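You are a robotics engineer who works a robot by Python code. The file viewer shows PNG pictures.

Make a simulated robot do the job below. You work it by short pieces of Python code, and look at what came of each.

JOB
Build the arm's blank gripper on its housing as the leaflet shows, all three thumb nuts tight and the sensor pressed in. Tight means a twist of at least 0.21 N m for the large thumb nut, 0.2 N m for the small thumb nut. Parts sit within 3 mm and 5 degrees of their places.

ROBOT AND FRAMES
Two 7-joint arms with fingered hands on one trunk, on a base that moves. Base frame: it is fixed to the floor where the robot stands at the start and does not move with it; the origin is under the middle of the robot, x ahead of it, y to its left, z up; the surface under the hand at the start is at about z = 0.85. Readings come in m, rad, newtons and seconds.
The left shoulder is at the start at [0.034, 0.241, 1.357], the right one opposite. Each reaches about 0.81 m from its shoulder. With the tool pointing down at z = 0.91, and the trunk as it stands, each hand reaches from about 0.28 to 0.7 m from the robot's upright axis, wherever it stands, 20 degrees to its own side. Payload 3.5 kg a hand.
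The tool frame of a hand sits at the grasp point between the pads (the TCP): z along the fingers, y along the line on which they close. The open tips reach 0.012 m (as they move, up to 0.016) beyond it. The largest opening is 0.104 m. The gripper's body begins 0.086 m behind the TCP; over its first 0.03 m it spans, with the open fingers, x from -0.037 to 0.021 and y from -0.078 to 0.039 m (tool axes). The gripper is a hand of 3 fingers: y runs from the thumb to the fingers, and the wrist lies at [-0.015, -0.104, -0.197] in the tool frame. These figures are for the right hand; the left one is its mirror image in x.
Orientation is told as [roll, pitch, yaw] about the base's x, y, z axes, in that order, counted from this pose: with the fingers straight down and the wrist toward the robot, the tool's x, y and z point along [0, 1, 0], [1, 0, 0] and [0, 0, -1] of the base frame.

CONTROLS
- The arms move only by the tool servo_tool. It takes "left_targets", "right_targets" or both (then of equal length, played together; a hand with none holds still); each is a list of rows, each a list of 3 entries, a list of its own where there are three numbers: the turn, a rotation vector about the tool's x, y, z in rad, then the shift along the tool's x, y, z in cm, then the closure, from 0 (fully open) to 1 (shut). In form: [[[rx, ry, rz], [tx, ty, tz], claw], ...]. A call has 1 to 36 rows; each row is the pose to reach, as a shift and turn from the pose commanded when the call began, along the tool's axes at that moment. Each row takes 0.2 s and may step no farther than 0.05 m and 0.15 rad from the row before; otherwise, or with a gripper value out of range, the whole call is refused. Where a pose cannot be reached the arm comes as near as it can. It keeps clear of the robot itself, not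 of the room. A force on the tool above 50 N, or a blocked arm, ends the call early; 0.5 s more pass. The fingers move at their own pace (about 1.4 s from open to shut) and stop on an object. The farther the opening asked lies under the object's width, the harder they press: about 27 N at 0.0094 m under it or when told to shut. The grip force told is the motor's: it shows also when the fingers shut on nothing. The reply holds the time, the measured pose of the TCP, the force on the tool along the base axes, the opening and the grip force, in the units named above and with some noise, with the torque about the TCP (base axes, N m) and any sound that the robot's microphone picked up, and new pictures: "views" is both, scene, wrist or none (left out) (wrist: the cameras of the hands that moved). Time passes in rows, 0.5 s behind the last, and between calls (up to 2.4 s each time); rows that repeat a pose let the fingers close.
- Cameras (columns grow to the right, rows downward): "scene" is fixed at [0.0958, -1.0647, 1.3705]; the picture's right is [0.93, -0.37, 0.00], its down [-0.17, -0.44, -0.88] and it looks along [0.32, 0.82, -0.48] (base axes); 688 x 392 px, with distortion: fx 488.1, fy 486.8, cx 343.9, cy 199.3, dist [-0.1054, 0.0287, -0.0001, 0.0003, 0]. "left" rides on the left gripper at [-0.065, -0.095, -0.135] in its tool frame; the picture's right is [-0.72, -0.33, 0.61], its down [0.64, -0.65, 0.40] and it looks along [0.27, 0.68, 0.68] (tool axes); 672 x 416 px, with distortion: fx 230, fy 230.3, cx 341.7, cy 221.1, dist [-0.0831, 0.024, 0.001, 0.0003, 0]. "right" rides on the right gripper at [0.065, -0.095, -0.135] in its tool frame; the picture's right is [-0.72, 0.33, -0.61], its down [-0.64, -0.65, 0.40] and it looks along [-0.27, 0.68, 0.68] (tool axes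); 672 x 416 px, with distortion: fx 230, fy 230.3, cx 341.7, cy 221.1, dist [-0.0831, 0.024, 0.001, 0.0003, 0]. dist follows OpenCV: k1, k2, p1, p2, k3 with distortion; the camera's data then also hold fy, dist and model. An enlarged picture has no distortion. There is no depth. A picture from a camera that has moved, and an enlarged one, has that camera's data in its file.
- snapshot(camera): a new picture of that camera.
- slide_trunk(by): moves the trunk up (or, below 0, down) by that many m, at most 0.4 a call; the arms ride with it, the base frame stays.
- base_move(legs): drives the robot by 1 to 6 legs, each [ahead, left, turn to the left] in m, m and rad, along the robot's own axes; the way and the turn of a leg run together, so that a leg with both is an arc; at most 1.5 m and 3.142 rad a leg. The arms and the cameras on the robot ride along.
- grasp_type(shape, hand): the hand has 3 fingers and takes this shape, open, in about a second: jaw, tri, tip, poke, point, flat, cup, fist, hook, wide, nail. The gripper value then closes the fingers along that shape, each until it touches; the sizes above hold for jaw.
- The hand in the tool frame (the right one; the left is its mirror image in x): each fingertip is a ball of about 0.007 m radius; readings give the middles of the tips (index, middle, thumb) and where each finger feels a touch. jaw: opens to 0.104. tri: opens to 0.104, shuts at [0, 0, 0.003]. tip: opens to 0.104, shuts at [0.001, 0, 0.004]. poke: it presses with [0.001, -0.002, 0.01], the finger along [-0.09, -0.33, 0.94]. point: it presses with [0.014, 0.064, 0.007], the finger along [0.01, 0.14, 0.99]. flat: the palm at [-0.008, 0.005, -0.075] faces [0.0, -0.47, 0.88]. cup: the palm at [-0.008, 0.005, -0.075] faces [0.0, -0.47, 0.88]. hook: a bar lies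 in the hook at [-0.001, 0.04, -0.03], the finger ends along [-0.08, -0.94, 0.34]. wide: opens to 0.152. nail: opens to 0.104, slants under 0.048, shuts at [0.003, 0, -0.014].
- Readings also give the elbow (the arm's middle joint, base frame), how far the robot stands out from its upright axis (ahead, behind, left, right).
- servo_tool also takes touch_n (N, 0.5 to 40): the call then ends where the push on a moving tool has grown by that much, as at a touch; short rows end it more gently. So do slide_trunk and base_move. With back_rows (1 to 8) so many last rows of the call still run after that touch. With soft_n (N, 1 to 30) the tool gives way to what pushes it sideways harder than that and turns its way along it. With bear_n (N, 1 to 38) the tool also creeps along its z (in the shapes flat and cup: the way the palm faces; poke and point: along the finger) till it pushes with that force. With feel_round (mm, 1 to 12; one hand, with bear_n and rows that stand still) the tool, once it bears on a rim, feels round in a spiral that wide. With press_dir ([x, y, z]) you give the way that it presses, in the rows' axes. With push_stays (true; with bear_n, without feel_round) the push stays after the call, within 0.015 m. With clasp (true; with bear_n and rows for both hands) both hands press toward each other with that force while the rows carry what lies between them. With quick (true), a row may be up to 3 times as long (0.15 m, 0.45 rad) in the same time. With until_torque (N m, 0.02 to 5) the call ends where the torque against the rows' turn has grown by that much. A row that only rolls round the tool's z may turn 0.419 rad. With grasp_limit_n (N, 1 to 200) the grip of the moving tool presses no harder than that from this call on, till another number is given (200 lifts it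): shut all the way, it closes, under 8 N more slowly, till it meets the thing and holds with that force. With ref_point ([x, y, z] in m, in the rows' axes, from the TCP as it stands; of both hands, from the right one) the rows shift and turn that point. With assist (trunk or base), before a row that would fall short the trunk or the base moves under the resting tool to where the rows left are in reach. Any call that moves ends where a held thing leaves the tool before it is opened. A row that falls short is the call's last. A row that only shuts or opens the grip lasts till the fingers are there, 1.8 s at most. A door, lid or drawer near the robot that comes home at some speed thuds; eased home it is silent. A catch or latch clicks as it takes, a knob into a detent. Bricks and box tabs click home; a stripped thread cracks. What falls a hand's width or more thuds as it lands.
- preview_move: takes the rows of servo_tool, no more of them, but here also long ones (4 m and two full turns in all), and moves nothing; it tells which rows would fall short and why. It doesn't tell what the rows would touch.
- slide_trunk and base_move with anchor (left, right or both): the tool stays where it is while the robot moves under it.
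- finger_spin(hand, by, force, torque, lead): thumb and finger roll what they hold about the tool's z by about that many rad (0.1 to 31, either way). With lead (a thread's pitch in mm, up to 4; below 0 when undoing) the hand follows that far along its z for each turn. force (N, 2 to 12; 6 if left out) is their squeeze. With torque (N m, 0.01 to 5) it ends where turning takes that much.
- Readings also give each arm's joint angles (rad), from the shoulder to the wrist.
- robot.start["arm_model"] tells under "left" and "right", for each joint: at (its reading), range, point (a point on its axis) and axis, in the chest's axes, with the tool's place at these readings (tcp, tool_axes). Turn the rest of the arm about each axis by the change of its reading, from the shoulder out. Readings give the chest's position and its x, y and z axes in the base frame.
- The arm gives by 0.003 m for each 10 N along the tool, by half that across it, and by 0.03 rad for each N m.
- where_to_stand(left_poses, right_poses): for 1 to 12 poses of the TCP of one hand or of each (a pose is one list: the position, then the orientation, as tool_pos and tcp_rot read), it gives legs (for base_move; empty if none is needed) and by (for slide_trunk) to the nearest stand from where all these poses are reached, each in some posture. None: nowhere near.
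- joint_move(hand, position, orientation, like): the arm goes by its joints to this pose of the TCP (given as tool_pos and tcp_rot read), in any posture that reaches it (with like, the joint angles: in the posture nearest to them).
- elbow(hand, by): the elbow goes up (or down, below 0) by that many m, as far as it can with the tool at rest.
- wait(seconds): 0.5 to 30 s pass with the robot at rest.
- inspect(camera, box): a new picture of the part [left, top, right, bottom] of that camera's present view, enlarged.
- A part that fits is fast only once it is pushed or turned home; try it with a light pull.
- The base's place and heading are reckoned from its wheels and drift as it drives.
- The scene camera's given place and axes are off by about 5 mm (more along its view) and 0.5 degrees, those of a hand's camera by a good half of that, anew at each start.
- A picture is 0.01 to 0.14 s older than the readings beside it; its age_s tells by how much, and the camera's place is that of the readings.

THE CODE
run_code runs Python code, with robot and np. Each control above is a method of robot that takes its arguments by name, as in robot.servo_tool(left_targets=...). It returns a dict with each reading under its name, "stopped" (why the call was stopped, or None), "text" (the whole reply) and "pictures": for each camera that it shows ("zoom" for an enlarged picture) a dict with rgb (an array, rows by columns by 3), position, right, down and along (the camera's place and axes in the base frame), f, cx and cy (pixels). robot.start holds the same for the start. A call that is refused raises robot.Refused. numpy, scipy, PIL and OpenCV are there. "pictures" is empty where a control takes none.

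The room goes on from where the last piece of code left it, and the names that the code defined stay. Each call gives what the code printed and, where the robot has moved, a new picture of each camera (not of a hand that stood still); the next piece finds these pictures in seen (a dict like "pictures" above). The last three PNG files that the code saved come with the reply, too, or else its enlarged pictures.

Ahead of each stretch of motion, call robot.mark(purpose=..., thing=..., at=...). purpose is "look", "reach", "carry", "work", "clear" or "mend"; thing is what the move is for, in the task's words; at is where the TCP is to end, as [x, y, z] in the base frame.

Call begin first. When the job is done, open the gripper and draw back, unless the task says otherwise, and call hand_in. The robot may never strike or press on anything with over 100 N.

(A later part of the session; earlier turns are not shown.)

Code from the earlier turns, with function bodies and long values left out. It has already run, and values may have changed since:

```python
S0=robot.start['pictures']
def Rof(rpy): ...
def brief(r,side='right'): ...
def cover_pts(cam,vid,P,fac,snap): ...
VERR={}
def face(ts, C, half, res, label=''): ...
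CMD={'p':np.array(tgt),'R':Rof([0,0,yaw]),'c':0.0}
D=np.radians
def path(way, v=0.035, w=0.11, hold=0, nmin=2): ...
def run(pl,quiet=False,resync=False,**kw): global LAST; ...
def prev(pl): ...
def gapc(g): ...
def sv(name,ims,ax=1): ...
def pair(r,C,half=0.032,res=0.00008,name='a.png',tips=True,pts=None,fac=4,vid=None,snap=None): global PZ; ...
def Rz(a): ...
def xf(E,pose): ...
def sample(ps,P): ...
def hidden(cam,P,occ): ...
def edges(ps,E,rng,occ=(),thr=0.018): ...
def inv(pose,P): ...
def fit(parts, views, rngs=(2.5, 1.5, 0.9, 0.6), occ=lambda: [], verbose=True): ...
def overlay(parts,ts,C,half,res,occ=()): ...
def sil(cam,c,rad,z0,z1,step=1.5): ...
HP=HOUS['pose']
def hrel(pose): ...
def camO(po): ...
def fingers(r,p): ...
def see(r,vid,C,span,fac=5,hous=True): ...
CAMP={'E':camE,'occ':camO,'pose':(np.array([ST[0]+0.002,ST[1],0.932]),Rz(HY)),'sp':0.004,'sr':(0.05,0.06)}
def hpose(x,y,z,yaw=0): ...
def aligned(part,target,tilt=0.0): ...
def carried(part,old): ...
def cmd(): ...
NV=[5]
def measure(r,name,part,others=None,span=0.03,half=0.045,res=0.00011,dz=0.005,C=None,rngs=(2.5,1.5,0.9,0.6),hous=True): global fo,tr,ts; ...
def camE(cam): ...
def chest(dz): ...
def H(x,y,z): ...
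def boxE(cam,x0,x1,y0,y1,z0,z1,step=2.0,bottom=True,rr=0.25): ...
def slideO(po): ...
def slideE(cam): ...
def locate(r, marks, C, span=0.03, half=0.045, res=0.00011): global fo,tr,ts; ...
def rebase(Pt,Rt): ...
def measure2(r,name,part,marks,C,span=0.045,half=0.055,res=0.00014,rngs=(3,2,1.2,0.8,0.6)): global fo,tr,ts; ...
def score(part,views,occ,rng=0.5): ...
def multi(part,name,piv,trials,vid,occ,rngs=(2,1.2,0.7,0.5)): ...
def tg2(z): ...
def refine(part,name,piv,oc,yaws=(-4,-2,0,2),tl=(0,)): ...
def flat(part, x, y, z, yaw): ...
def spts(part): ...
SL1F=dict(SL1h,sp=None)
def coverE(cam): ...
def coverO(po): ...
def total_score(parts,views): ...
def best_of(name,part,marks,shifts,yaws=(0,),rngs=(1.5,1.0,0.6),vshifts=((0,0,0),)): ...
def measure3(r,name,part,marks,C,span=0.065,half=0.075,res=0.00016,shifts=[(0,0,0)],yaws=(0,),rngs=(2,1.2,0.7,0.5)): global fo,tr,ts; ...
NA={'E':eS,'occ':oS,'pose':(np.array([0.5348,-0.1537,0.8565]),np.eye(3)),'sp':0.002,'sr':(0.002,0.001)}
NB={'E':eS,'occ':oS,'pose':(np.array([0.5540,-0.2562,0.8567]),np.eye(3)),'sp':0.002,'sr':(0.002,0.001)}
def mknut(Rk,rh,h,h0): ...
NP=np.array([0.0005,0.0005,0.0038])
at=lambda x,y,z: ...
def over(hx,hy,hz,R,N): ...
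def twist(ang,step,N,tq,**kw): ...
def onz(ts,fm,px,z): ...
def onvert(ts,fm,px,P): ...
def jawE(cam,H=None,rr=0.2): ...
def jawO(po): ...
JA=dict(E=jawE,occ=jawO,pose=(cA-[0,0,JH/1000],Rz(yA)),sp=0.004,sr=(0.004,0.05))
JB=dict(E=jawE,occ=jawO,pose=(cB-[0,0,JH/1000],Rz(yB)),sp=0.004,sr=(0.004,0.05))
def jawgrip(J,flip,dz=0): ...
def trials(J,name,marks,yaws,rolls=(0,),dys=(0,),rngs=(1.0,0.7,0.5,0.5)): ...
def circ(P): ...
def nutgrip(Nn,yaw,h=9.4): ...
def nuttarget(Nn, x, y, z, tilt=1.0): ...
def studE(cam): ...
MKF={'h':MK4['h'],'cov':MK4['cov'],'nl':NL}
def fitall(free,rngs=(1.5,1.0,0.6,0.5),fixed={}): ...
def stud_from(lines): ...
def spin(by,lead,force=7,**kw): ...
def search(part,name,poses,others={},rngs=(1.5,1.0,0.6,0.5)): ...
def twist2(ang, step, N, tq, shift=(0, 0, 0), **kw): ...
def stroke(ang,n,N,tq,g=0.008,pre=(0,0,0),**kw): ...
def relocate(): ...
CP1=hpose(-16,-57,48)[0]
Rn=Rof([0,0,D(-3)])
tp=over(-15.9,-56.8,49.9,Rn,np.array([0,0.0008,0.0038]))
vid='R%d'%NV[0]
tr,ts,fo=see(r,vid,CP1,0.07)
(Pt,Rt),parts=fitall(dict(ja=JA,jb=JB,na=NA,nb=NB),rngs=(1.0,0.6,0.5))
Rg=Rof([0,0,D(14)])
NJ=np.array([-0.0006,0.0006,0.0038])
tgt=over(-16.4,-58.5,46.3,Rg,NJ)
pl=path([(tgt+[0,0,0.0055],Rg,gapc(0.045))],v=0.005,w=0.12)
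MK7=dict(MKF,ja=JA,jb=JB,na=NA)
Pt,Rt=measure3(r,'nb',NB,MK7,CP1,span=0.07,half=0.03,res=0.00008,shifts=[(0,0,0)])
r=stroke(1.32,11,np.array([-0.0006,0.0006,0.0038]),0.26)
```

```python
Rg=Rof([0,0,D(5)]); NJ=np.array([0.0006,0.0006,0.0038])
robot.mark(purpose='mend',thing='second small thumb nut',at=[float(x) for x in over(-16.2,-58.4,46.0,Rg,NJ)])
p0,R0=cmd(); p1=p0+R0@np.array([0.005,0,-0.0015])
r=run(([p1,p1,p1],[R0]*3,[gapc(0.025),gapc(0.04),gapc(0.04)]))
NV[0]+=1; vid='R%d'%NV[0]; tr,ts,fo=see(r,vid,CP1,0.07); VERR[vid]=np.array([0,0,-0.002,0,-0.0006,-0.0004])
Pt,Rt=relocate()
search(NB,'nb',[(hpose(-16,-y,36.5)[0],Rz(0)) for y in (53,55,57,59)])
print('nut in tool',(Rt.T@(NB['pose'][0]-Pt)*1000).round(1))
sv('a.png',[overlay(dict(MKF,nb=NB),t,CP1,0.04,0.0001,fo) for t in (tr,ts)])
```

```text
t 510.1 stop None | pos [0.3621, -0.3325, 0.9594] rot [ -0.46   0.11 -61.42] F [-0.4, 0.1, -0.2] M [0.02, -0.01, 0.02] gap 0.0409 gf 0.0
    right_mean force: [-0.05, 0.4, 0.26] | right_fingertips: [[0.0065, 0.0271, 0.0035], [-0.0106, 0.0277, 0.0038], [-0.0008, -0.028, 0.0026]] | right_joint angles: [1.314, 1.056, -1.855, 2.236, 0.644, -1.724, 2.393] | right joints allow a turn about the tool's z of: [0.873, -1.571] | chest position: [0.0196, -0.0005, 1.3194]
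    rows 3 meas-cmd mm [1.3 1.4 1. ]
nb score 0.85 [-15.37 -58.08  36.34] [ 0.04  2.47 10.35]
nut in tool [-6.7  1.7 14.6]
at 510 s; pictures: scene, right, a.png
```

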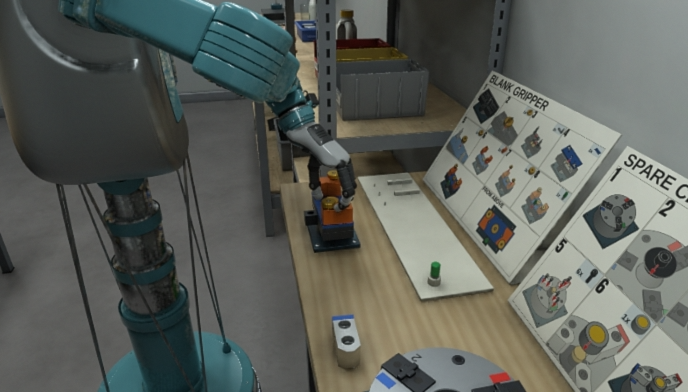

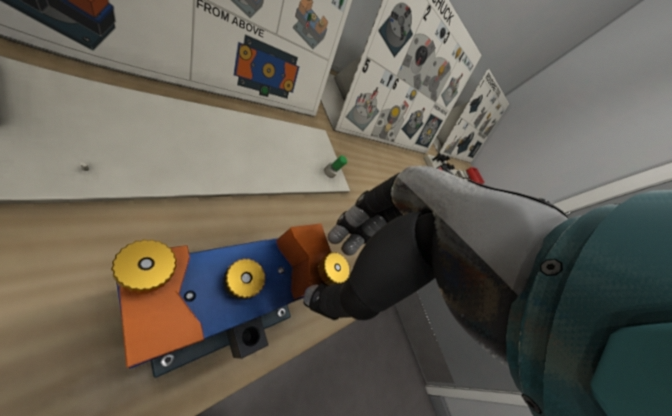

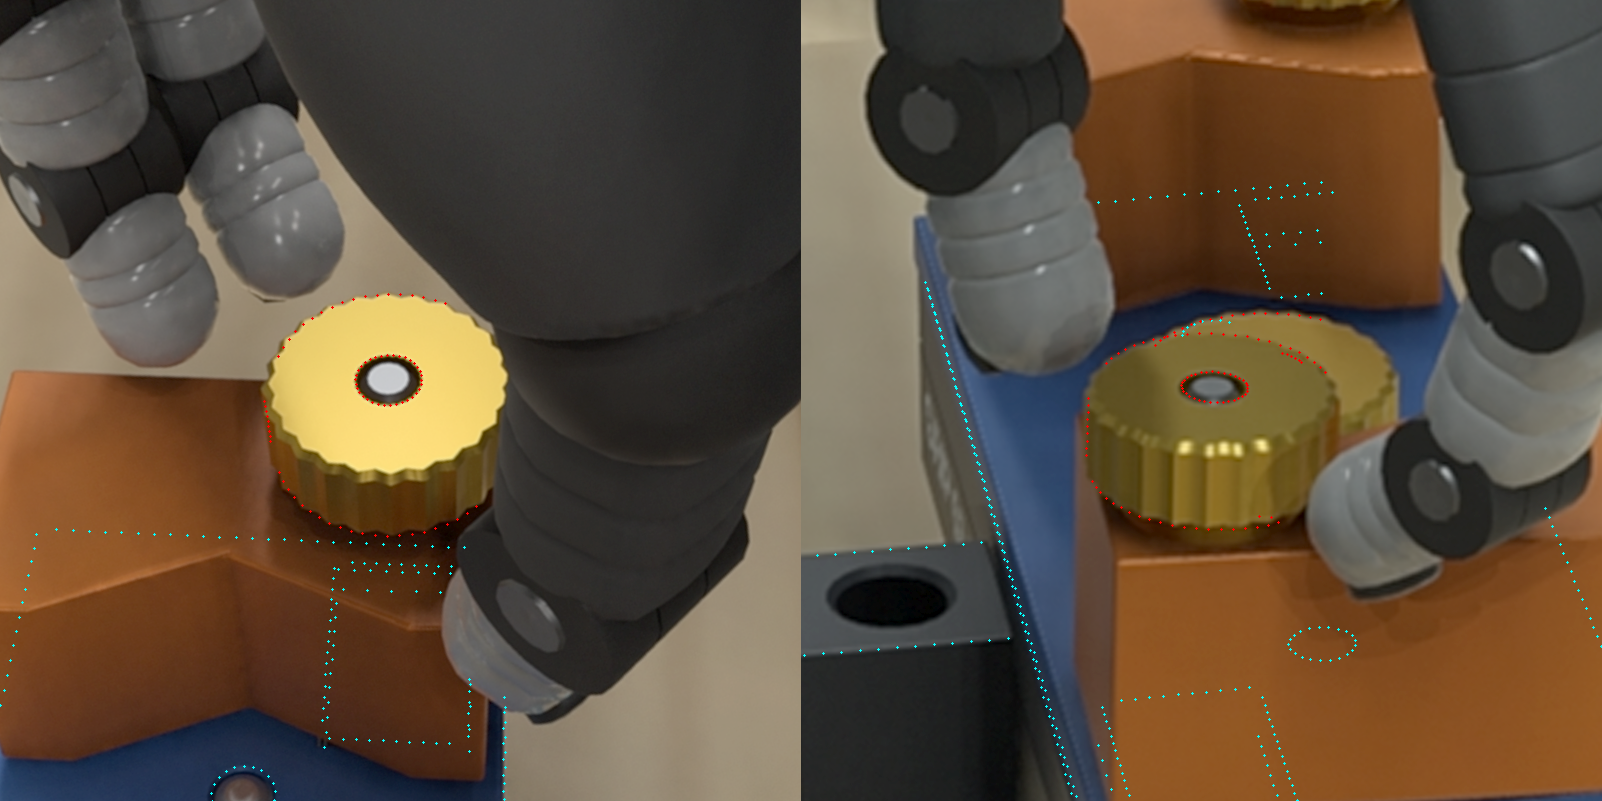

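```python
rebase(Pt,Rt); Rg=Rof([0,0,D(-12)])
way=[(over(-15.6,-58.2,47.3,Rof([0,0,D(-45)]),NJ),D(-45),gapc(0.04)),(over(-15.6,-58.2,46.0,Rg,NJ),Rg,gapc(0.034))]
r=run(path(way,v=0.006,w=0.13,hold=1))
Pt,Rt=measure3(r,'nb',NB,MK7,CP1,span=0.07,half=0.03,res=0.00008,shifts=[(0,0,0),(-0.8,0,0)])
print(hrel((Pt+Rt@NJ,Rt)))
```

```text
t 512.2 stop None | pos [0.356, -0.337, 0.9576] rot [ -0.11   0.17 -12.15] F [0.8, 0.3, 0.1] M [-0.03, 0.01, 0.01] gap 0.0317 gf 0.0
    right_fingertips: [[0.0054, 0.0238, 0.0043], [-0.0114, 0.0237, 0.0043], [-0.0001, -0.0236, 0.0033]] | right_joint angles: [1.365, 1.403, -1.998, 2.328, 0.305, -1.044, 1.62] | right joints allow a turn about the tool's z of: [1.745, -0.524] | chest position: [0.0195, -0.0005, 1.3197]
    rows 10 meas-cmd mm [-0.3  0.4  1. ]
score 0.652 nb [-15.56 -58.31  36.42] [-0.16  1.36 10.34] in tool [ 1.99  1.13 13.54] true-cmd [-0.78 -1.35  0.16]
(array([-16.12, -59.68,  46.16]), array([-1.7994e+02, -1.0000e-02,  8.8130e+01]))
at 512 s; pictures: scene, right, a.png
```

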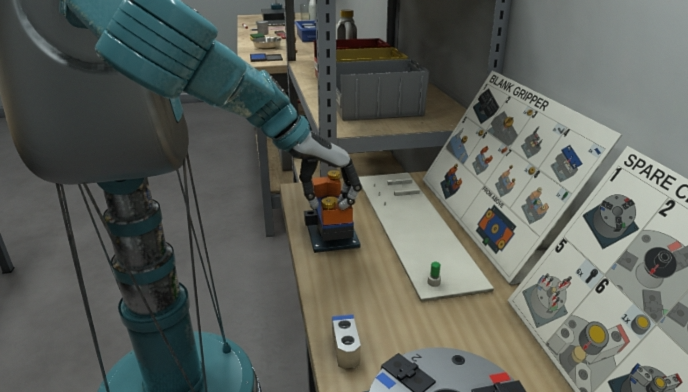

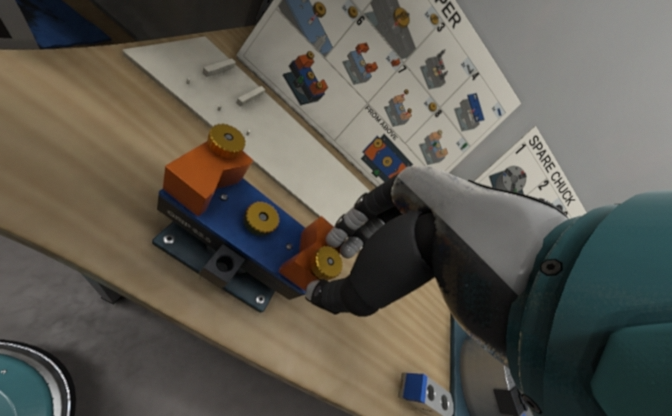

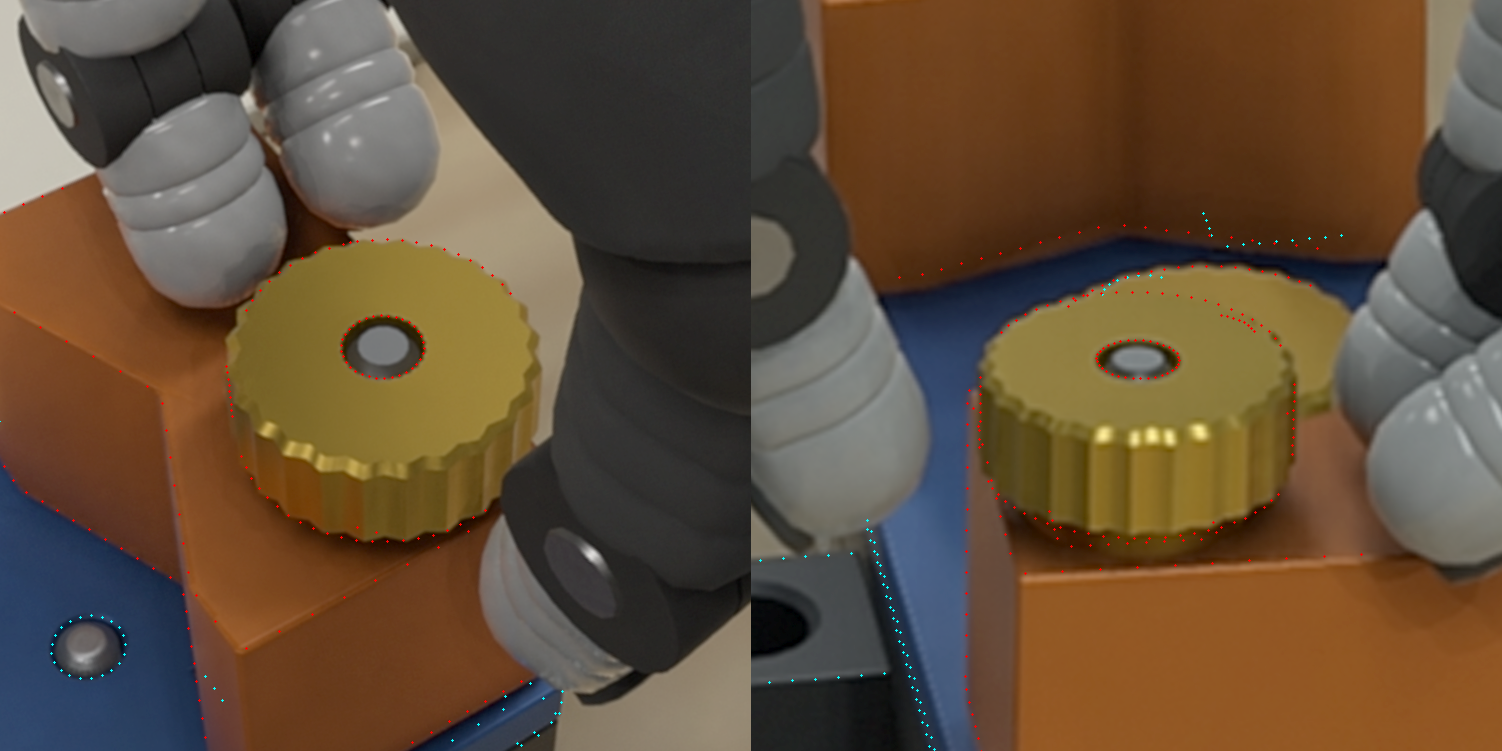

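```python
robot.mark(purpose='work',thing='second small thumb nut',at=[float(x) for x in CMD['p']])
r=stroke(0.8,7,np.array([0.0002,0.0008,0.0038]),0.26,pre=(0.001,0,0))
pair(r,hpose(-16,-58,45)[0],half=0.03,res=0.00009)
```

```text
t 515.4 stop stopped in row 10 (right hand): the torque grew by the amount asked; the commanded pose is now the measured one | pos [0.3552, -0.3381, 0.9563] rot [  0.17   0.11 -47.84] F [-2.7, -0.7, -0.6] M [0.01, -0.05, 0.32] gap 0.0161 gf 21.6
    right_fingertips: [[0.0066, 0.0155, 0.0044], [-0.0111, 0.0137, 0.0016], [-0.0022, -0.0147, 0.0018]] | right_touch: [[0.0043, 0.0125, 0.0042], [-0.0062, 0.0102, 0.0015], [0.0001, -0.0113, 0.0025]] | right_joint angles: [1.321, 1.162, -1.92, 2.307, 0.487, -1.571, 2.206] | right joints allow a turn about the tool's z of: [1.047, -1.222] | chest position: [0.0192, -0.0006, 1.3198] | stopped in row 10 (right hand): the torque grew by the amount asked; the commanded pose is now the measured one
    rows 10 meas-cmd mm [-1.5 -2.3 -0.3]
at 515 s; pictures: scene, right, a.png
```

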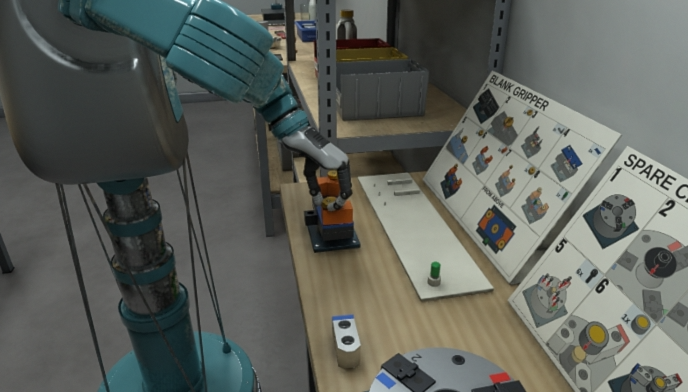

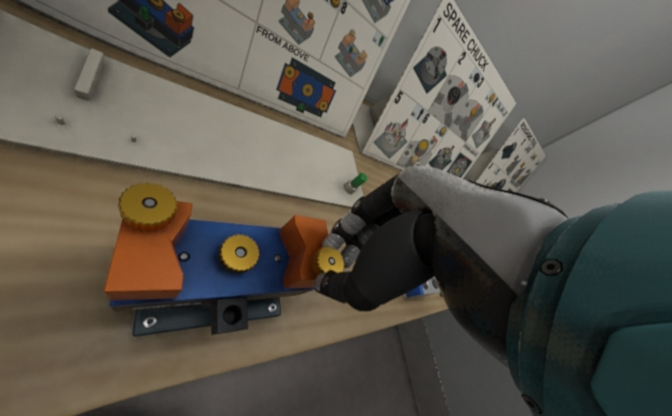

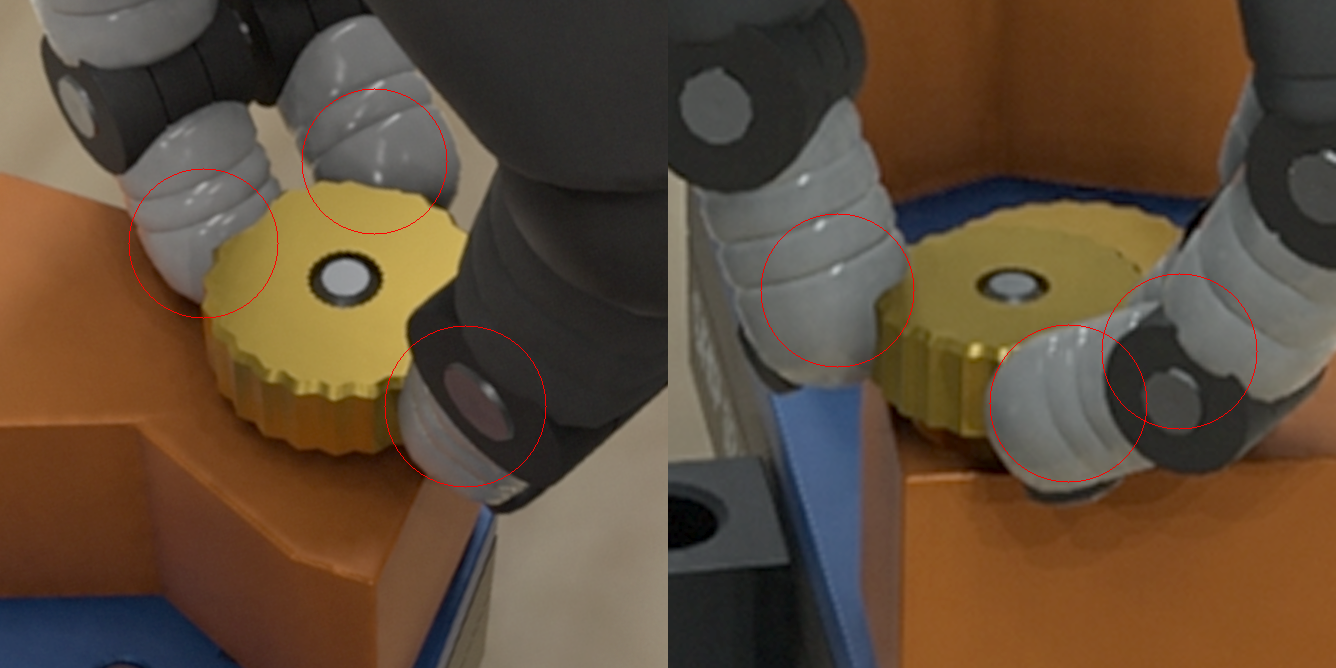

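```python
def survey(r,ya=(53,55,57,59),yb=(53,55,57),extra={},C=None,half=0.085,res=0.0002):
    global tr,ts,fo,Pt,Rt
    NV[0]+=1; vid='R%d'%NV[0]; tr,ts,fo=see(r,vid,hpose(0,0,25)[0],0.088); VERR[vid]=np.array([0,0,-0.002,0,-0.0006,-0.0004])
    Pt,Rt=relocate()
    search(NB,'nb',[(hpose(-16,-y,36.5)[0],Rz(0)) for y in ya])
    search(JA,'ja',[hpose(-16,-y,8.2,w) for y in ya for w in(-2,)],{'nb':NB})
    search(NA,'na',[(hpose(16,y,36.5)[0],Rz(0)) for y in yb])
    search(JB,'jb',[hpose(16,y,8.2,177.5) for y in yb],{'na':NA})
    (Pt,Rt),parts=fitall(dict(ja=JA,jb=JB,na=NA,nb=NB,**extra),rngs=(1.0,0.6,0.5))
    sv('a.png',[overlay(parts,t,hpose(0,0,25)[0] if C is None else C,half,res,fo) for t in (tr,ts)])
survey(r)
print('nut in tool',(Rt.T@(NB['pose'][0]-Pt)*1000).round(1))
```

```text
nb score 0.89 [-15.07 -58.61  36.71] [ 0.86 -0.69 10.34]
ja score 0.51 [-16.75 -57.94   8.42] [ 0.95  1.77 -2.2 ]
na score 0.74 [16.02 56.32 36.69] [-2.11 -0.82 10.36]
jb score 0.57 [15.41 57.01  7.8 ] [ -0.48  -0.54 177.67]
  R80/h n=91 in=75; R80/cov n=156 in=100; R80/nl n=117 in=91; R80/ja n=86 in=69; R80/jb n=76 in=68; R80/na n=100 in=78; R80/nb n=76 in=68; S0/ja n=60 in=46; S0/jb n=24 in=19; S0/na n=50 in=40; S0/nb n=34 in=28
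  view R80 err mm [ 1.59  1.22 -0.7 ] mrad [-0.6 -1.4 -2. ]
ja [-16.76 -57.76   8.36] [ 0.89  1.88 -2.25]
jb [15.48 56.73  7.94] [ -0.41  -0.44 177.53]
na [15.67 56.13 36.69] [-2.05 -0.47 10.36]
nb [-14.96 -58.26  36.56] [ 1.17 -0.58 10.33]
nut in tool [ 1.3  2.5 13.8]
at 515 s; pictures: a.png
```

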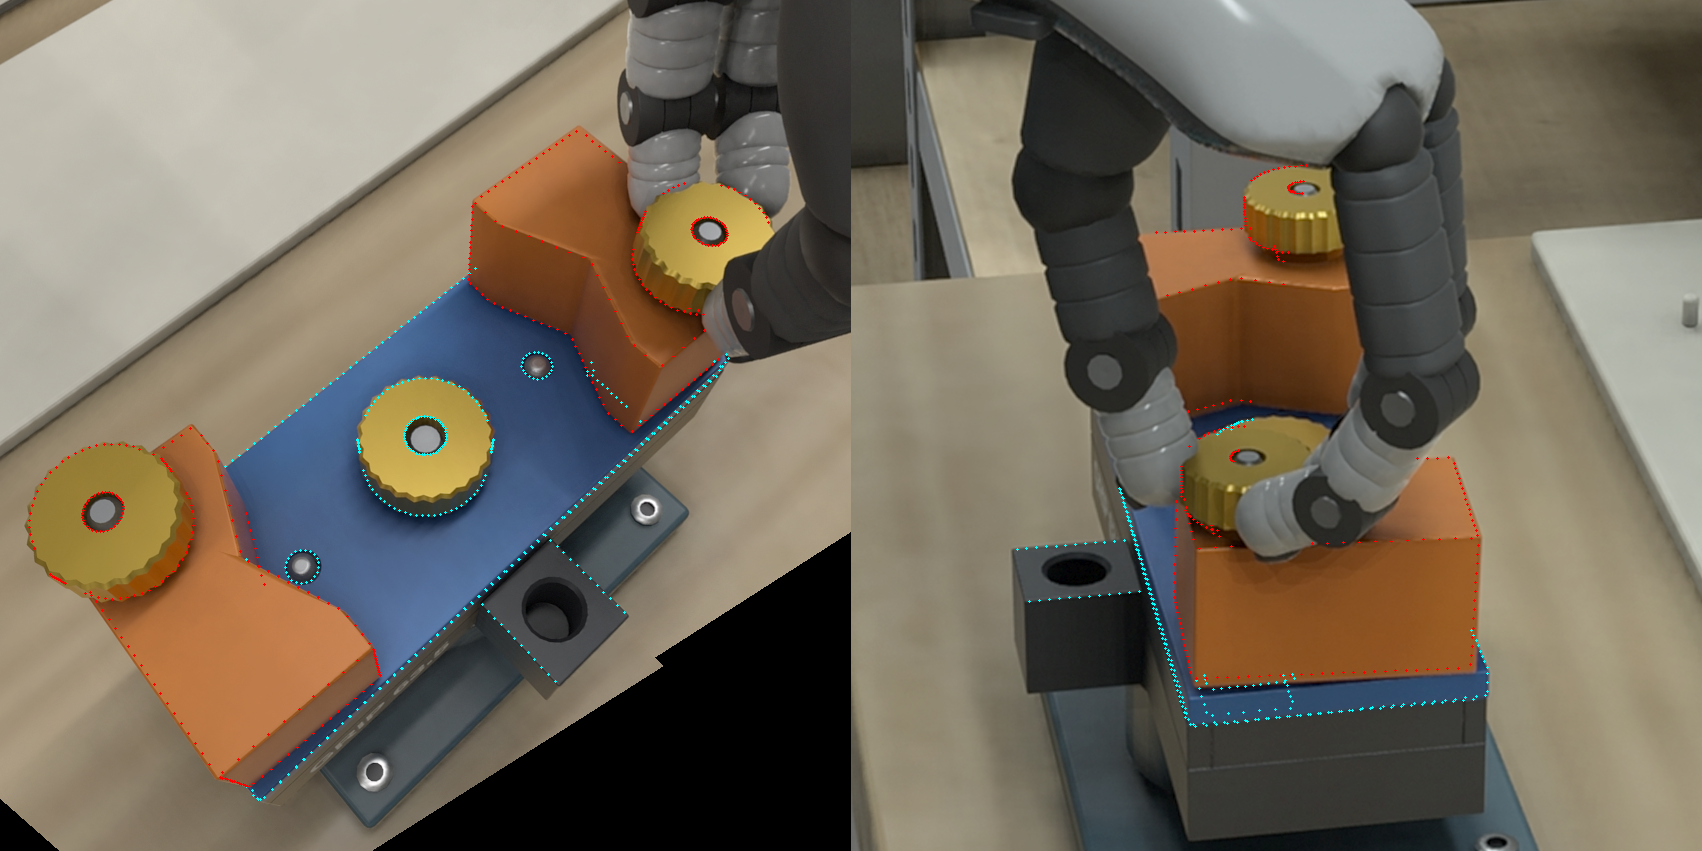

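```python
rebase(Pt,Rt); p0,R0=cmd(); ey=HP[1][:,1]
robot.mark(purpose='mend',thing='orange jaws',at=[float(x) for x in p0+ey*0.005])
ds=[0,0.001,0.0022,0.0034,0.0046,0.0055]
r=run(([p0+ey*d for d in ds],[R0]*len(ds),[gapc(0.012)]*len(ds)),grasp_limit_n=8,touch_n=10)
survey(r,ya=(52,54,56),yb=(53,55,56.5))
```

```text
t 517.0 stop None | pos [0.3568, -0.3337, 0.957] rot [  0.11   0.06 -48.36] F [-1.2, -4.7, 2.0] M [-0.02, 0.01, -0.02] gap 0.0173 gf 7.8
    right_fingertips: [[0.0061, 0.017, 0.0034], [-0.0118, 0.0153, 0.0038], [0.0029, -0.0146, 0.0027]] | right_touch: [[0.0048, 0.013, 0.0049], [-0.0086, 0.0124, 0.0035], [0.002, -0.0093, 0.0034]] | right_joint angles: [1.319, 1.147, -1.913, 2.306, 0.496, -1.592, 2.22] | right joints allow a turn about the tool's z of: [1.047, -1.222] | chest position: [0.0193, -0.001, 1.3198]
    rows 6 meas-cmd mm [ 0.9 -2.9 -0.1]
nb score 0.86 [-15.36 -58.08  36.8 ] [-0.12  1.16 10.34]
ja score 0.58 [-15.91 -57.58   8.62] [ 0.76  1.66 -0.99]
na score 0.78 [15.94 56.43 36.56] [-1.53 -0.42 10.35]
jb score 0.56 [15.49 56.92  7.84] [ -0.45  -0.57 177.58]
  R81/h n=97 in=76; R81/cov n=155 in=99; R81/nl n=120 in=91; R81/ja n=77 in=56; R81/jb n=76 in=70; R81/na n=103 in=82; R81/nb n=51 in=40; S0/ja n=60 in=46; S0/jb n=18 in=15; S0/na n=56 in=53; S0/nb n=53 in=44
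  view R81 err mm [0.11 1.43 0.27] mrad [-1.  -1.  -2.8]
ja [-15.86 -57.53   8.49] [ 0.57  1.6  -0.97]
jb [15.55 56.63  7.98] [ -0.36  -0.48 177.37]
na [15.7  56.28 36.59] [-1.31 -0.6  10.35]
nb [-15.36 -57.84  36.66] [-0.12  1.37 10.34]
at 517 s; pictures: scene, a.png
```

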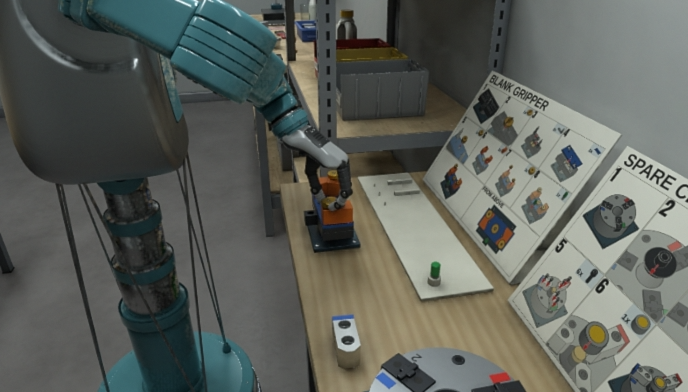

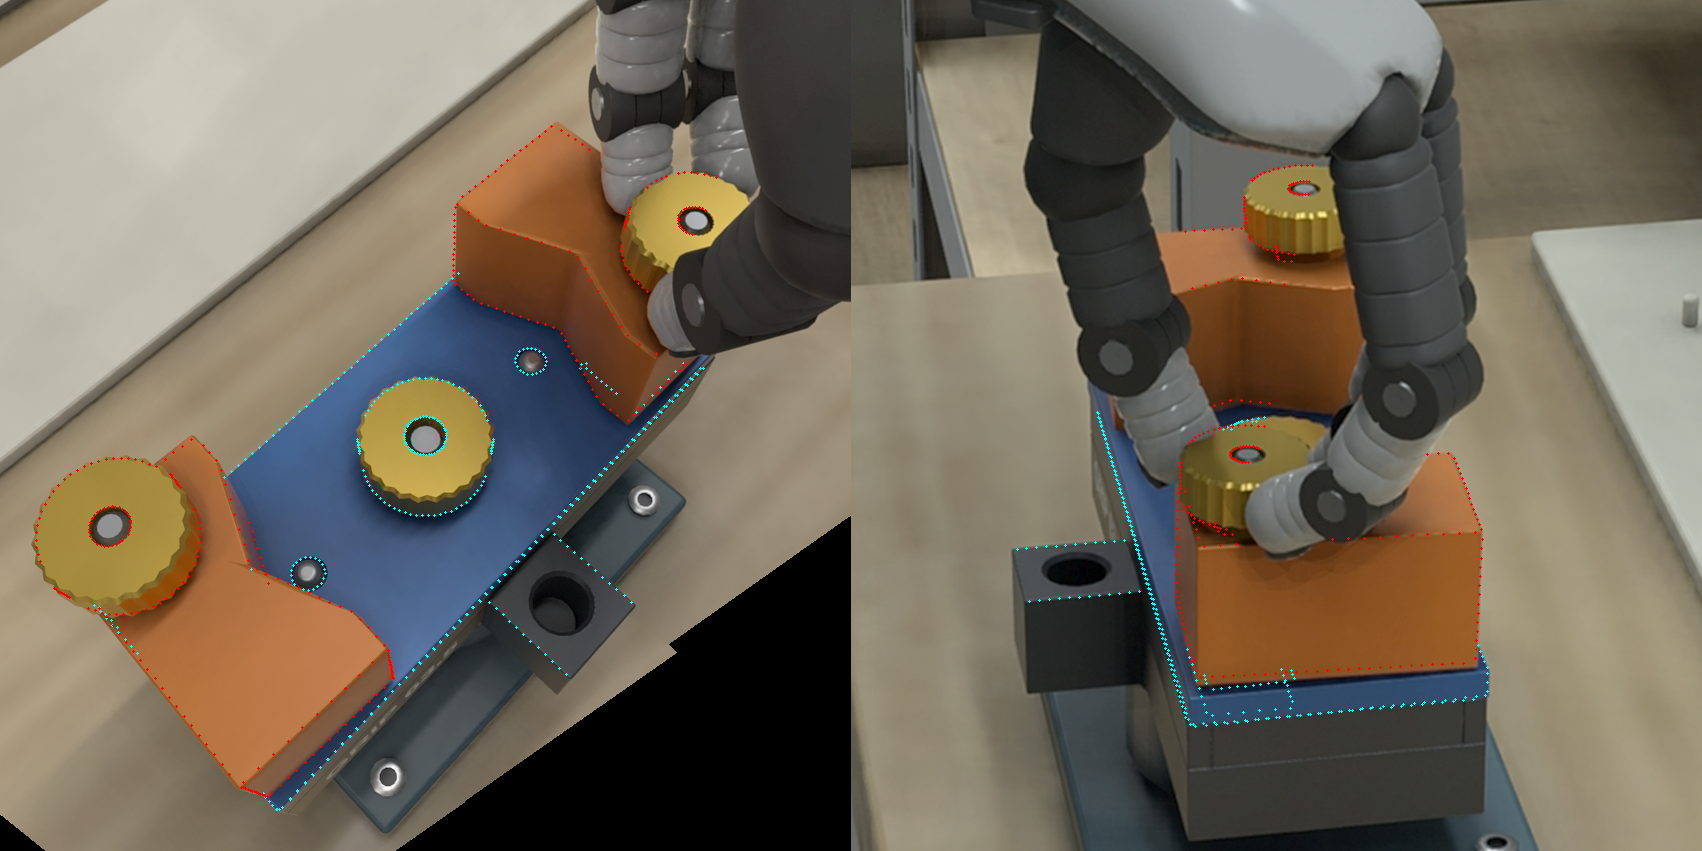

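```python
for o in SL1F['occ'](SL1F['pose']): print(o[0],o[2],o[3])
print(hrel(CAMP['pose']))
Cz=hpose(0,-66,8)[0]
B=np.array([Cz+np.array([i,j,k])*0.035 for i in(-1,1) for j in(-1,1) for k in(-0.4,0.4)])
tz=cover_pts('scene','S0',B,6,dict(S0['scene']))
sv('a.png',[face(tz,Cz,0.036,0.00006)[0][300:900]])
```

```text
b (-7.2, -7.5, 0.3) (7.2, 67.2, 9.4)
b (-7.2, -7.5, 0.3) (7.2, 7.5, 16.8)
b (-5.3, -5.3, 0.3) (5.3, 5.3, 45.2)
c (-2.2, -2.2, 1) (2.2, 2.2, 59.5)
(array([ -0.69,   0.68, -16.91]), array([0.33, 0.13, 3.05]))
at 517 s; pictures: a.png
```

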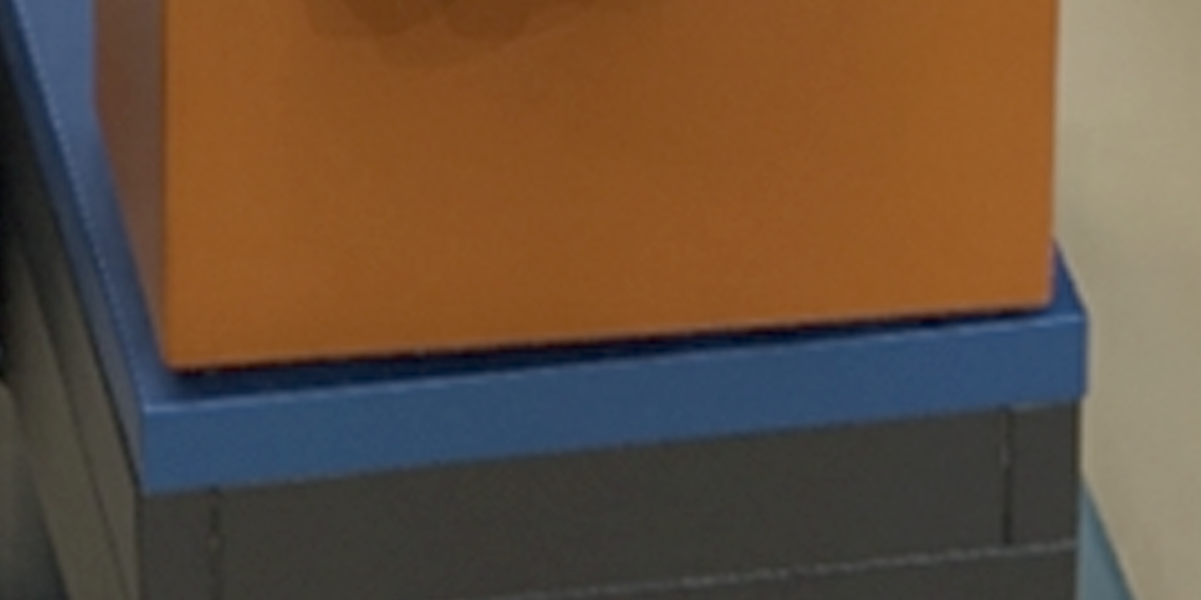

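```python
rebase(Pt,Rt); p0,R0=cmd(); Rp=Rof([0,0,D(-52)])
NI=np.array([0.006,0.0295,0.004])   # index tip at 42 mm opening
a=over(-8,-82,46.5,Rp,NI); b=over(-14,-81,30,Rp,NI); c=over(-15,-78.5,17.5,Rp,NI)
robot.mark(purpose='mend',thing='orange jaws',at=[float(x) for x in c+HP[1][:,1]*0.008])
r=run(([p0-HP[1][:,1]*0.001],[R0],[gapc(0.042)]))
pl=path([(a,Rp,None),(b,Rp,None),(c,Rp,None)],v=0.012,hold=1); prev(pl)
r=run(pl,touch_n=5)
survey(r,ya=(56,58),yb=(55,56.5),C=hpose(-10,-55,25)[0],half=0.05,res=0.00013)
print([(inv(HP,Pt+Rt@(np.array(t)+[0,0.001,0]))*1000).round(1) for t in r['right_fingertips']])
```

```text
t 517.7 stop None | pos [0.3571, -0.3322, 0.9583] rot [  0.17   0.11 -48.24] F [0.2, -1.0, -0.1] M [0.0, 0.03, 0.0] gap 0.0194 gf 0.0
    right_fingertips: [[0.006, 0.0182, 0.0041], [-0.0124, 0.0179, 0.0027], [0.0032, -0.0155, 0.0032]] | right_touch: [[0.0028, 0.013, 0.0041], [-0.0094, 0.0123, 0.0029], -] | right_joint angles: [1.319, 1.143, -1.911, 2.304, 0.497, -1.59, 2.218] | right joints allow a turn about the tool's z of: [1.047, -1.222] | chest position: [0.0196, -0.0006, 1.3198]
    rows 1 meas-cmd mm [1.2 2.  0.7]
preview: every row is in reach | right fingertips at the last pose, as now bent (base frame): [[0.349, -0.348, 0.924], [0.334, -0.358, 0.925], [0.324, -0.319, 0.925]]
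t 520.8 stop None | pos [0.3319, -0.335, 0.9287] rot [  0.17   0.46 -51.85] F [-0.4, 0.5, 0.4] M [-0.01, -0.01, 0.01] gap 0.0404 gf 0.0
    right_fingertips: [[0.0055, 0.0279, 0.0032], [-0.0113, 0.0282, 0.0038], [0.0001, -0.0291, 0.0031]] | right_joint angles: [1.218, 1.134, -1.936, 2.297, 0.422, -1.6, 2.33] | right joints allow a turn about the tool's z of: [1.047, -1.396] | chest position: [0.0196, -0.0005, 1.3198]
    rows 7 meas-cmd mm [0.8 2.5 0.3]
nb score 0.89 [-15.43 -56.5   36.68] [ 1.13  1.77 10.36]
ja score 0.63 [-16.51 -56.14   8.13] [ 0.96  1.53 -1.48]
na score 0.70 [15.46 56.39 36.55] [-0.47 -0.45 10.35]
jb score 0.65 [15.18 56.46  9.55] [1.7000e-01 2.0000e-01 1.7752e+02]
  R82/h n=102 in=80; R82/cov n=153 in=135; R82/nl n=120 in=91; R82/ja n=116 in=98; R82/jb n=106 in=99; R82/na n=103 in=81; R82/nb n=103 in=91; S0/ja n=48 in=42; S0/jb n=21 in=17; S0/na n=45 in=43; S0/nb n=13 in=11
  view R82 err mm [ 0.56  0.81 -1.02] mrad [-1.  -4.9 -4. ]
ja [-16.49 -56.07   8.  ] [ 0.89  1.35 -1.63]
jb [15.44 56.23  9.27] [9.0000e-02 1.2000e-01 1.7736e+02]
na [15.34 56.12 36.65] [-0.19 -0.53 10.35]
nb [-15.5  -56.49  36.26] [ 1.32  2.06 10.37]
[array([-14.7, -76. ,  17.2]), array([-25.6, -88.7,  16.5]), array([-60.8, -42.1,  17.7])]
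at 521 s; pictures: scene, right, a.png
```

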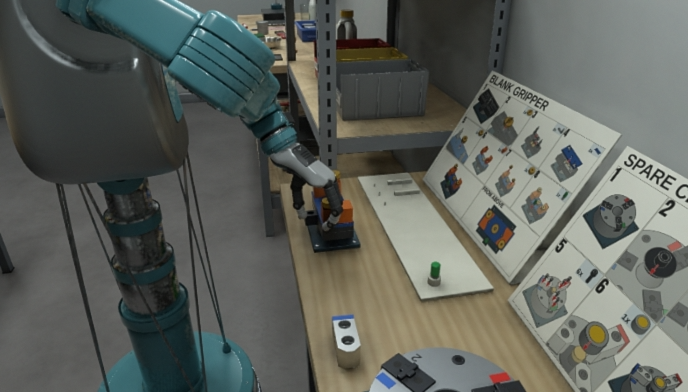

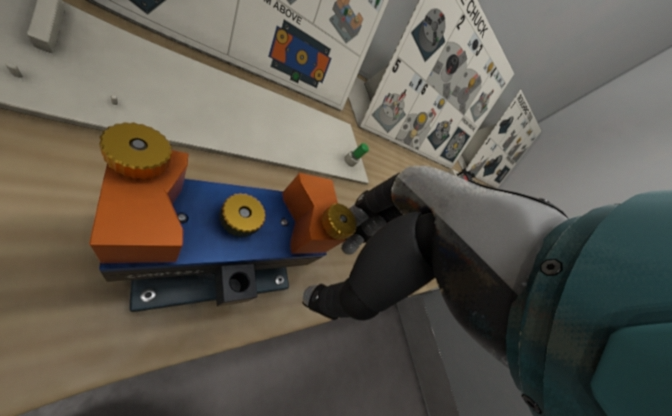

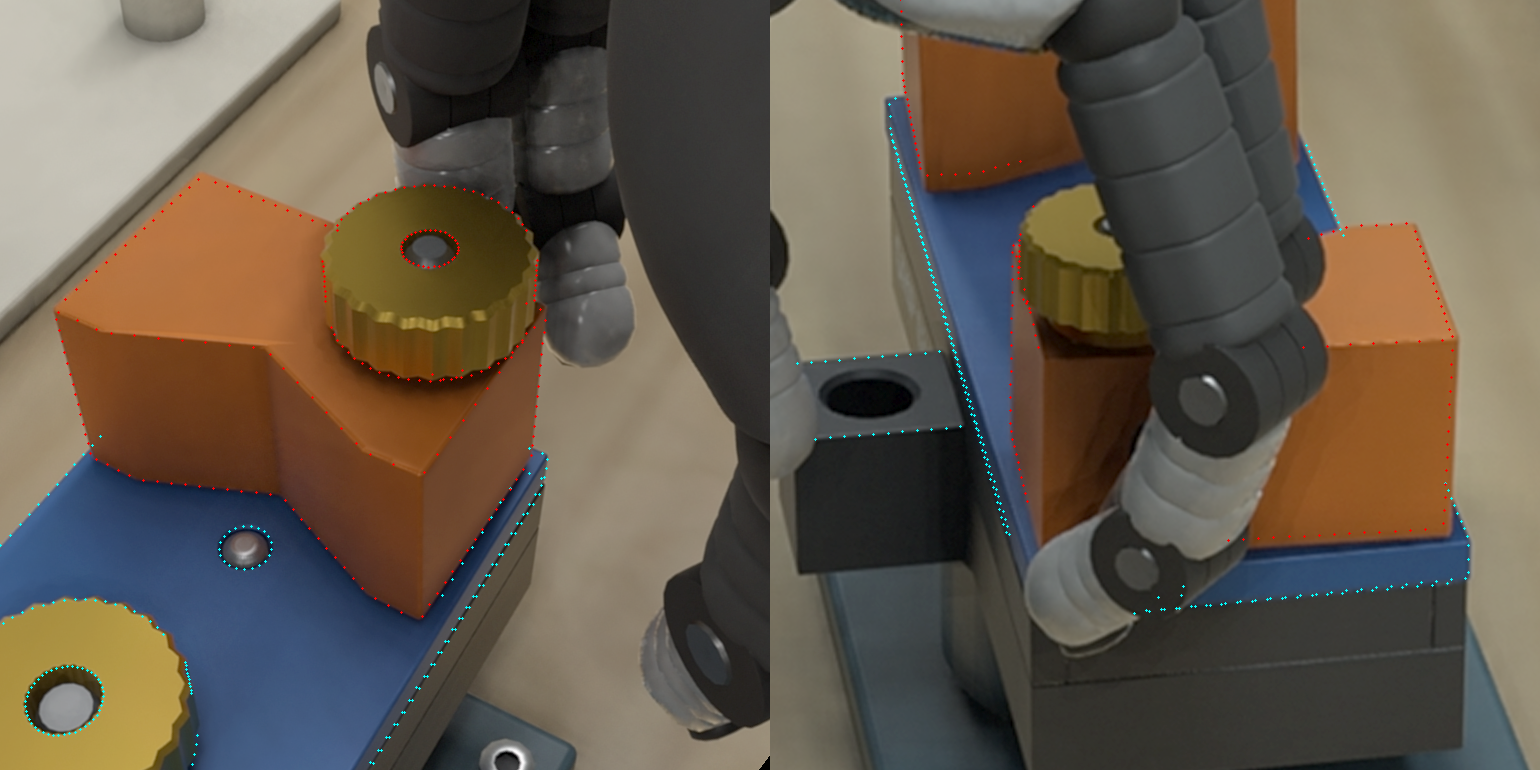

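```python
rebase(Pt,Rt); p0,R0=cmd()
ds=[0.0015,0.003,0.0042,0.0054,0.0065]
r=run(([p0+ey*d for d in ds],[R0]*len(ds),[CMD['c']]*len(ds)),touch_n=12,grasp_limit_n=22)
survey(r,ya=(52.5,54,55.5),yb=(54,55,56.5),C=hpose(-10,-55,25)[0],half=0.05,res=0.00013)
print([(inv(HP,Pt+Rt@(np.array(t)+[0,0.001,0]))*1000).round(1) for t in r['right_fingertips']])
```

```text
t 522.3 stop None | pos [0.3325, -0.3298, 0.927] rot [  0.     0.34 -51.91] F [-0.8, -2.6, -0.9] M [0.03, -0.05, -0.06] gap 0.0421 gf 0.0
    right_fingertips: [[0.0063, 0.029, 0.0045], [-0.0113, 0.0282, 0.0038], [0.0001, -0.0291, 0.0031]] | right_touch: [[0.0099, 0.0263, 0.0036], -, -] | right_joint angles: [1.211, 1.11, -1.929, 2.295, 0.426, -1.62, 2.344] | right joints allow a turn about the tool's z of: [0.873, -1.396] | chest position: [0.0196, -0.0008, 1.3198]
    rows 5 meas-cmd mm [-1.3 -0.9 -0.4]
nb score 0.94 [-15.94 -53.97  36.57] [ 1.17  1.74 10.36]
ja score 0.64 [-16.87 -53.51   8.23] [ 0.87  1.36 -1.98]
na score 0.80 [16.21 55.91 36.49] [-0.37  0.19 10.34]
jb score 0.66 [15.8  56.3   7.73] [ -0.5   -1.24 177.56]
  R83/h n=106 in=88; R83/cov n=150 in=126; R83/nl n=120 in=96; R83/ja n=124 in=101; R83/jb n=106 in=96; R83/na n=103 in=89; R83/nb n=103 in=89; S0/ja n=44 in=38; S0/jb n=39 in=19; S0/na n=56 in=50; S0/nb n=9 in=9
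  view R83 err mm [ 0.68 -0.5  -0.86] mrad [-0.3 -3.8 -5.1]
ja [-16.83 -53.47   8.1 ] [ 0.82  1.17 -2.09]
jb [15.95 56.39  8.61] [ -0.2   -0.77 178.  ]
na [16.08 55.66 36.59] [-0.17  0.31 10.34]
nb [-15.97 -53.9   36.26] [ 1.39  1.86 10.37]
[array([-14.2, -70.2,  14.7]), array([-26.5, -82.8,  15.3]), array([-61.6, -36.2,  16.5])]
at 522 s; pictures: scene, right, a.png
```

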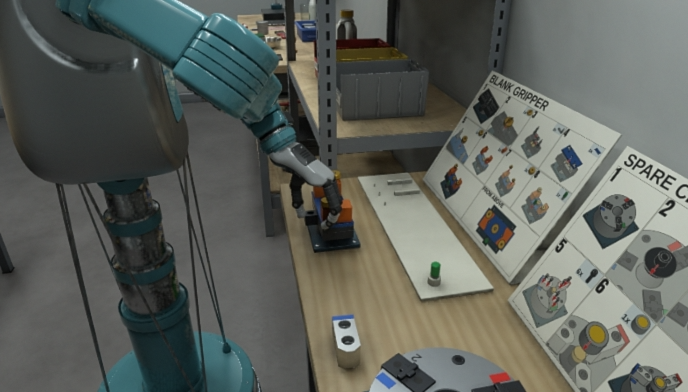

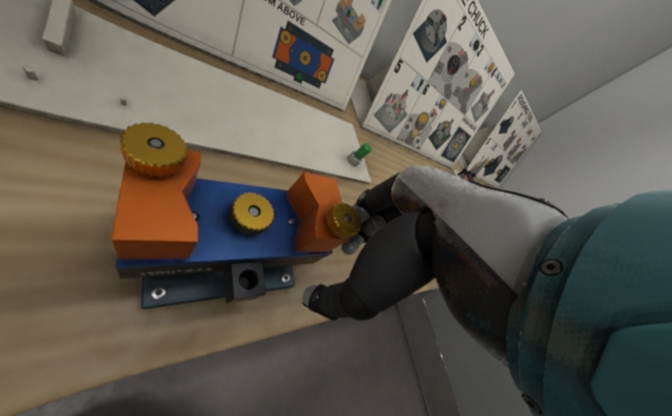

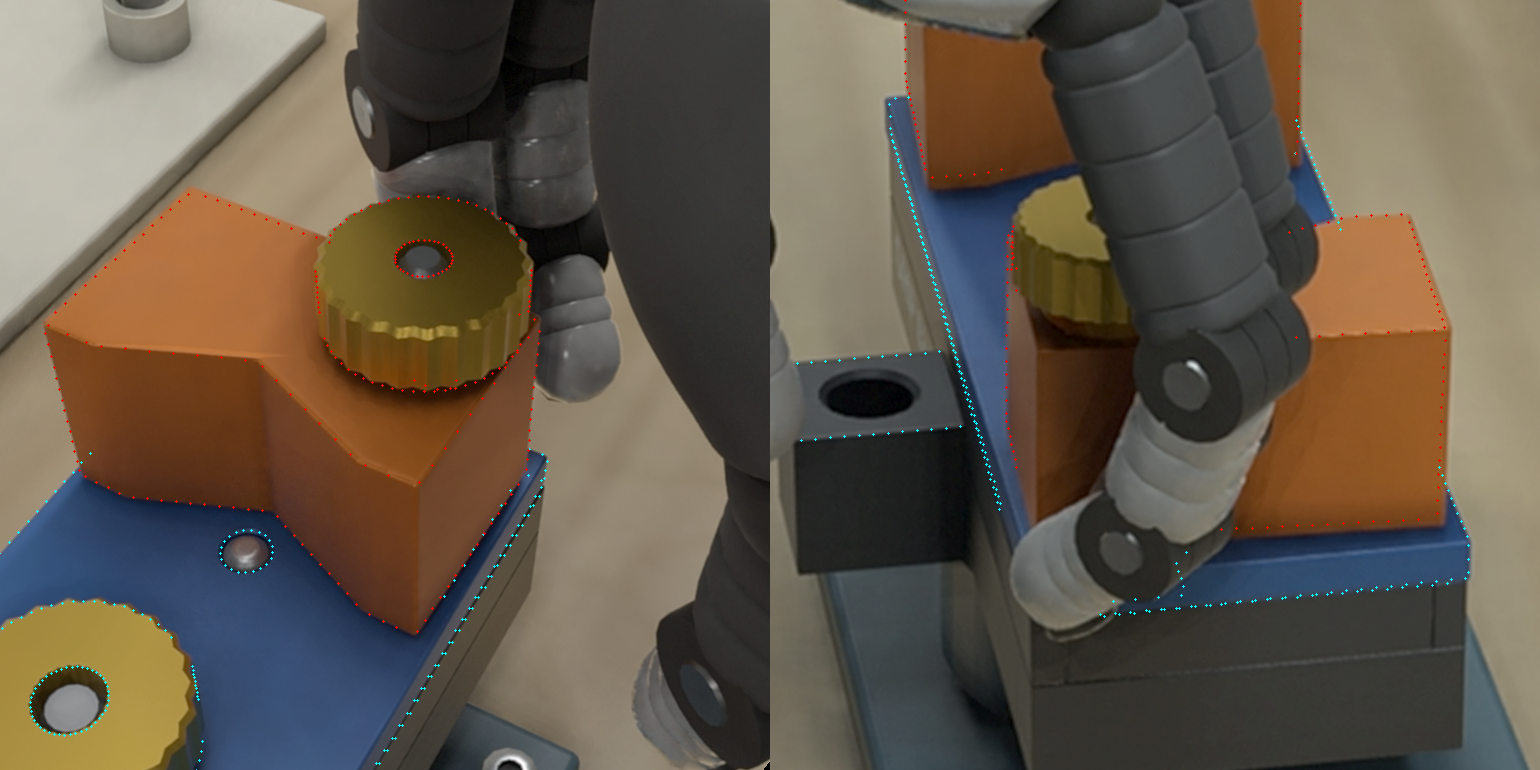

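```python
p0,R0=cmd()
r=run(([p0+ey*0.0006+[0,0,0.0005],p0+ey*0.0012+[0,0,0.001]],[R0]*2,[CMD['c']]*2),touch_n=12)
survey(r,ya=(52,53,54),yb=(54,55,56),C=hpose(0,0,25)[0])
```

```text
t 523.0 stop None | pos [0.3323, -0.3292, 0.9278] rot [  0.     0.34 -51.91] F [-0.1, -3.0, 0.0] M [-0.04, 0.01, -0.06] gap 0.0413 gf 0.0
    right_fingertips: [[0.0066, 0.0278, 0.0036], [-0.0113, 0.0282, 0.0038], [0.0001, -0.0291, 0.0031]] | right_touch: [[0.0105, 0.0246, 0.0033], -, -] | right_joint angles: [1.211, 1.11, -1.927, 2.295, 0.429, -1.621, 2.342] | right joints allow a turn about the tool's z of: [0.873, -1.396] | chest position: [0.0196, -0.0009, 1.3198]
    rows 2 meas-cmd mm [-1.7 -1.5 -0.6]
nb score 0.91 [-16.13 -53.2   36.55] [ 0.81  1.72 10.35]
ja score 0.65 [-16.95 -52.74   8.24] [ 0.85  1.16 -2.05]
na score 0.79 [16.09 55.08 36.6 ] [-0.42  0.77 10.34]
jb score 0.68 [15.68 55.43  9.38] [ 1.0000e-02 -7.5000e-01  1.7715e+02]
  R84/h n=113 in=91; R84/cov n=157 in=137; R84/nl n=120 in=89; R84/ja n=117 in=102; R84/jb n=106 in=99; R84/na n=103 in=84; R84/nb n=103 in=88; S0/ja n=49 in=41; S0/jb n=36 in=20; S0/na n=49 in=47; S0/nb n=11 in=10
  view R84 err mm [ 0.69  0.33 -2.05] mrad [-0.1 -3.9 -4. ]
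ja [-16.94 -52.73   8.17] [ 0.8   1.07 -2.08]
jb [15.79 55.3   9.02] [ 4.0000e-02 -6.7000e-01  1.7722e+02]
na [16.   55.03 36.56] [-0.12  0.31 10.34]
nb [-16.17 -53.26  36.29] [ 0.75  1.84 10.35]
at 523 s; pictures: scene, a.png
```

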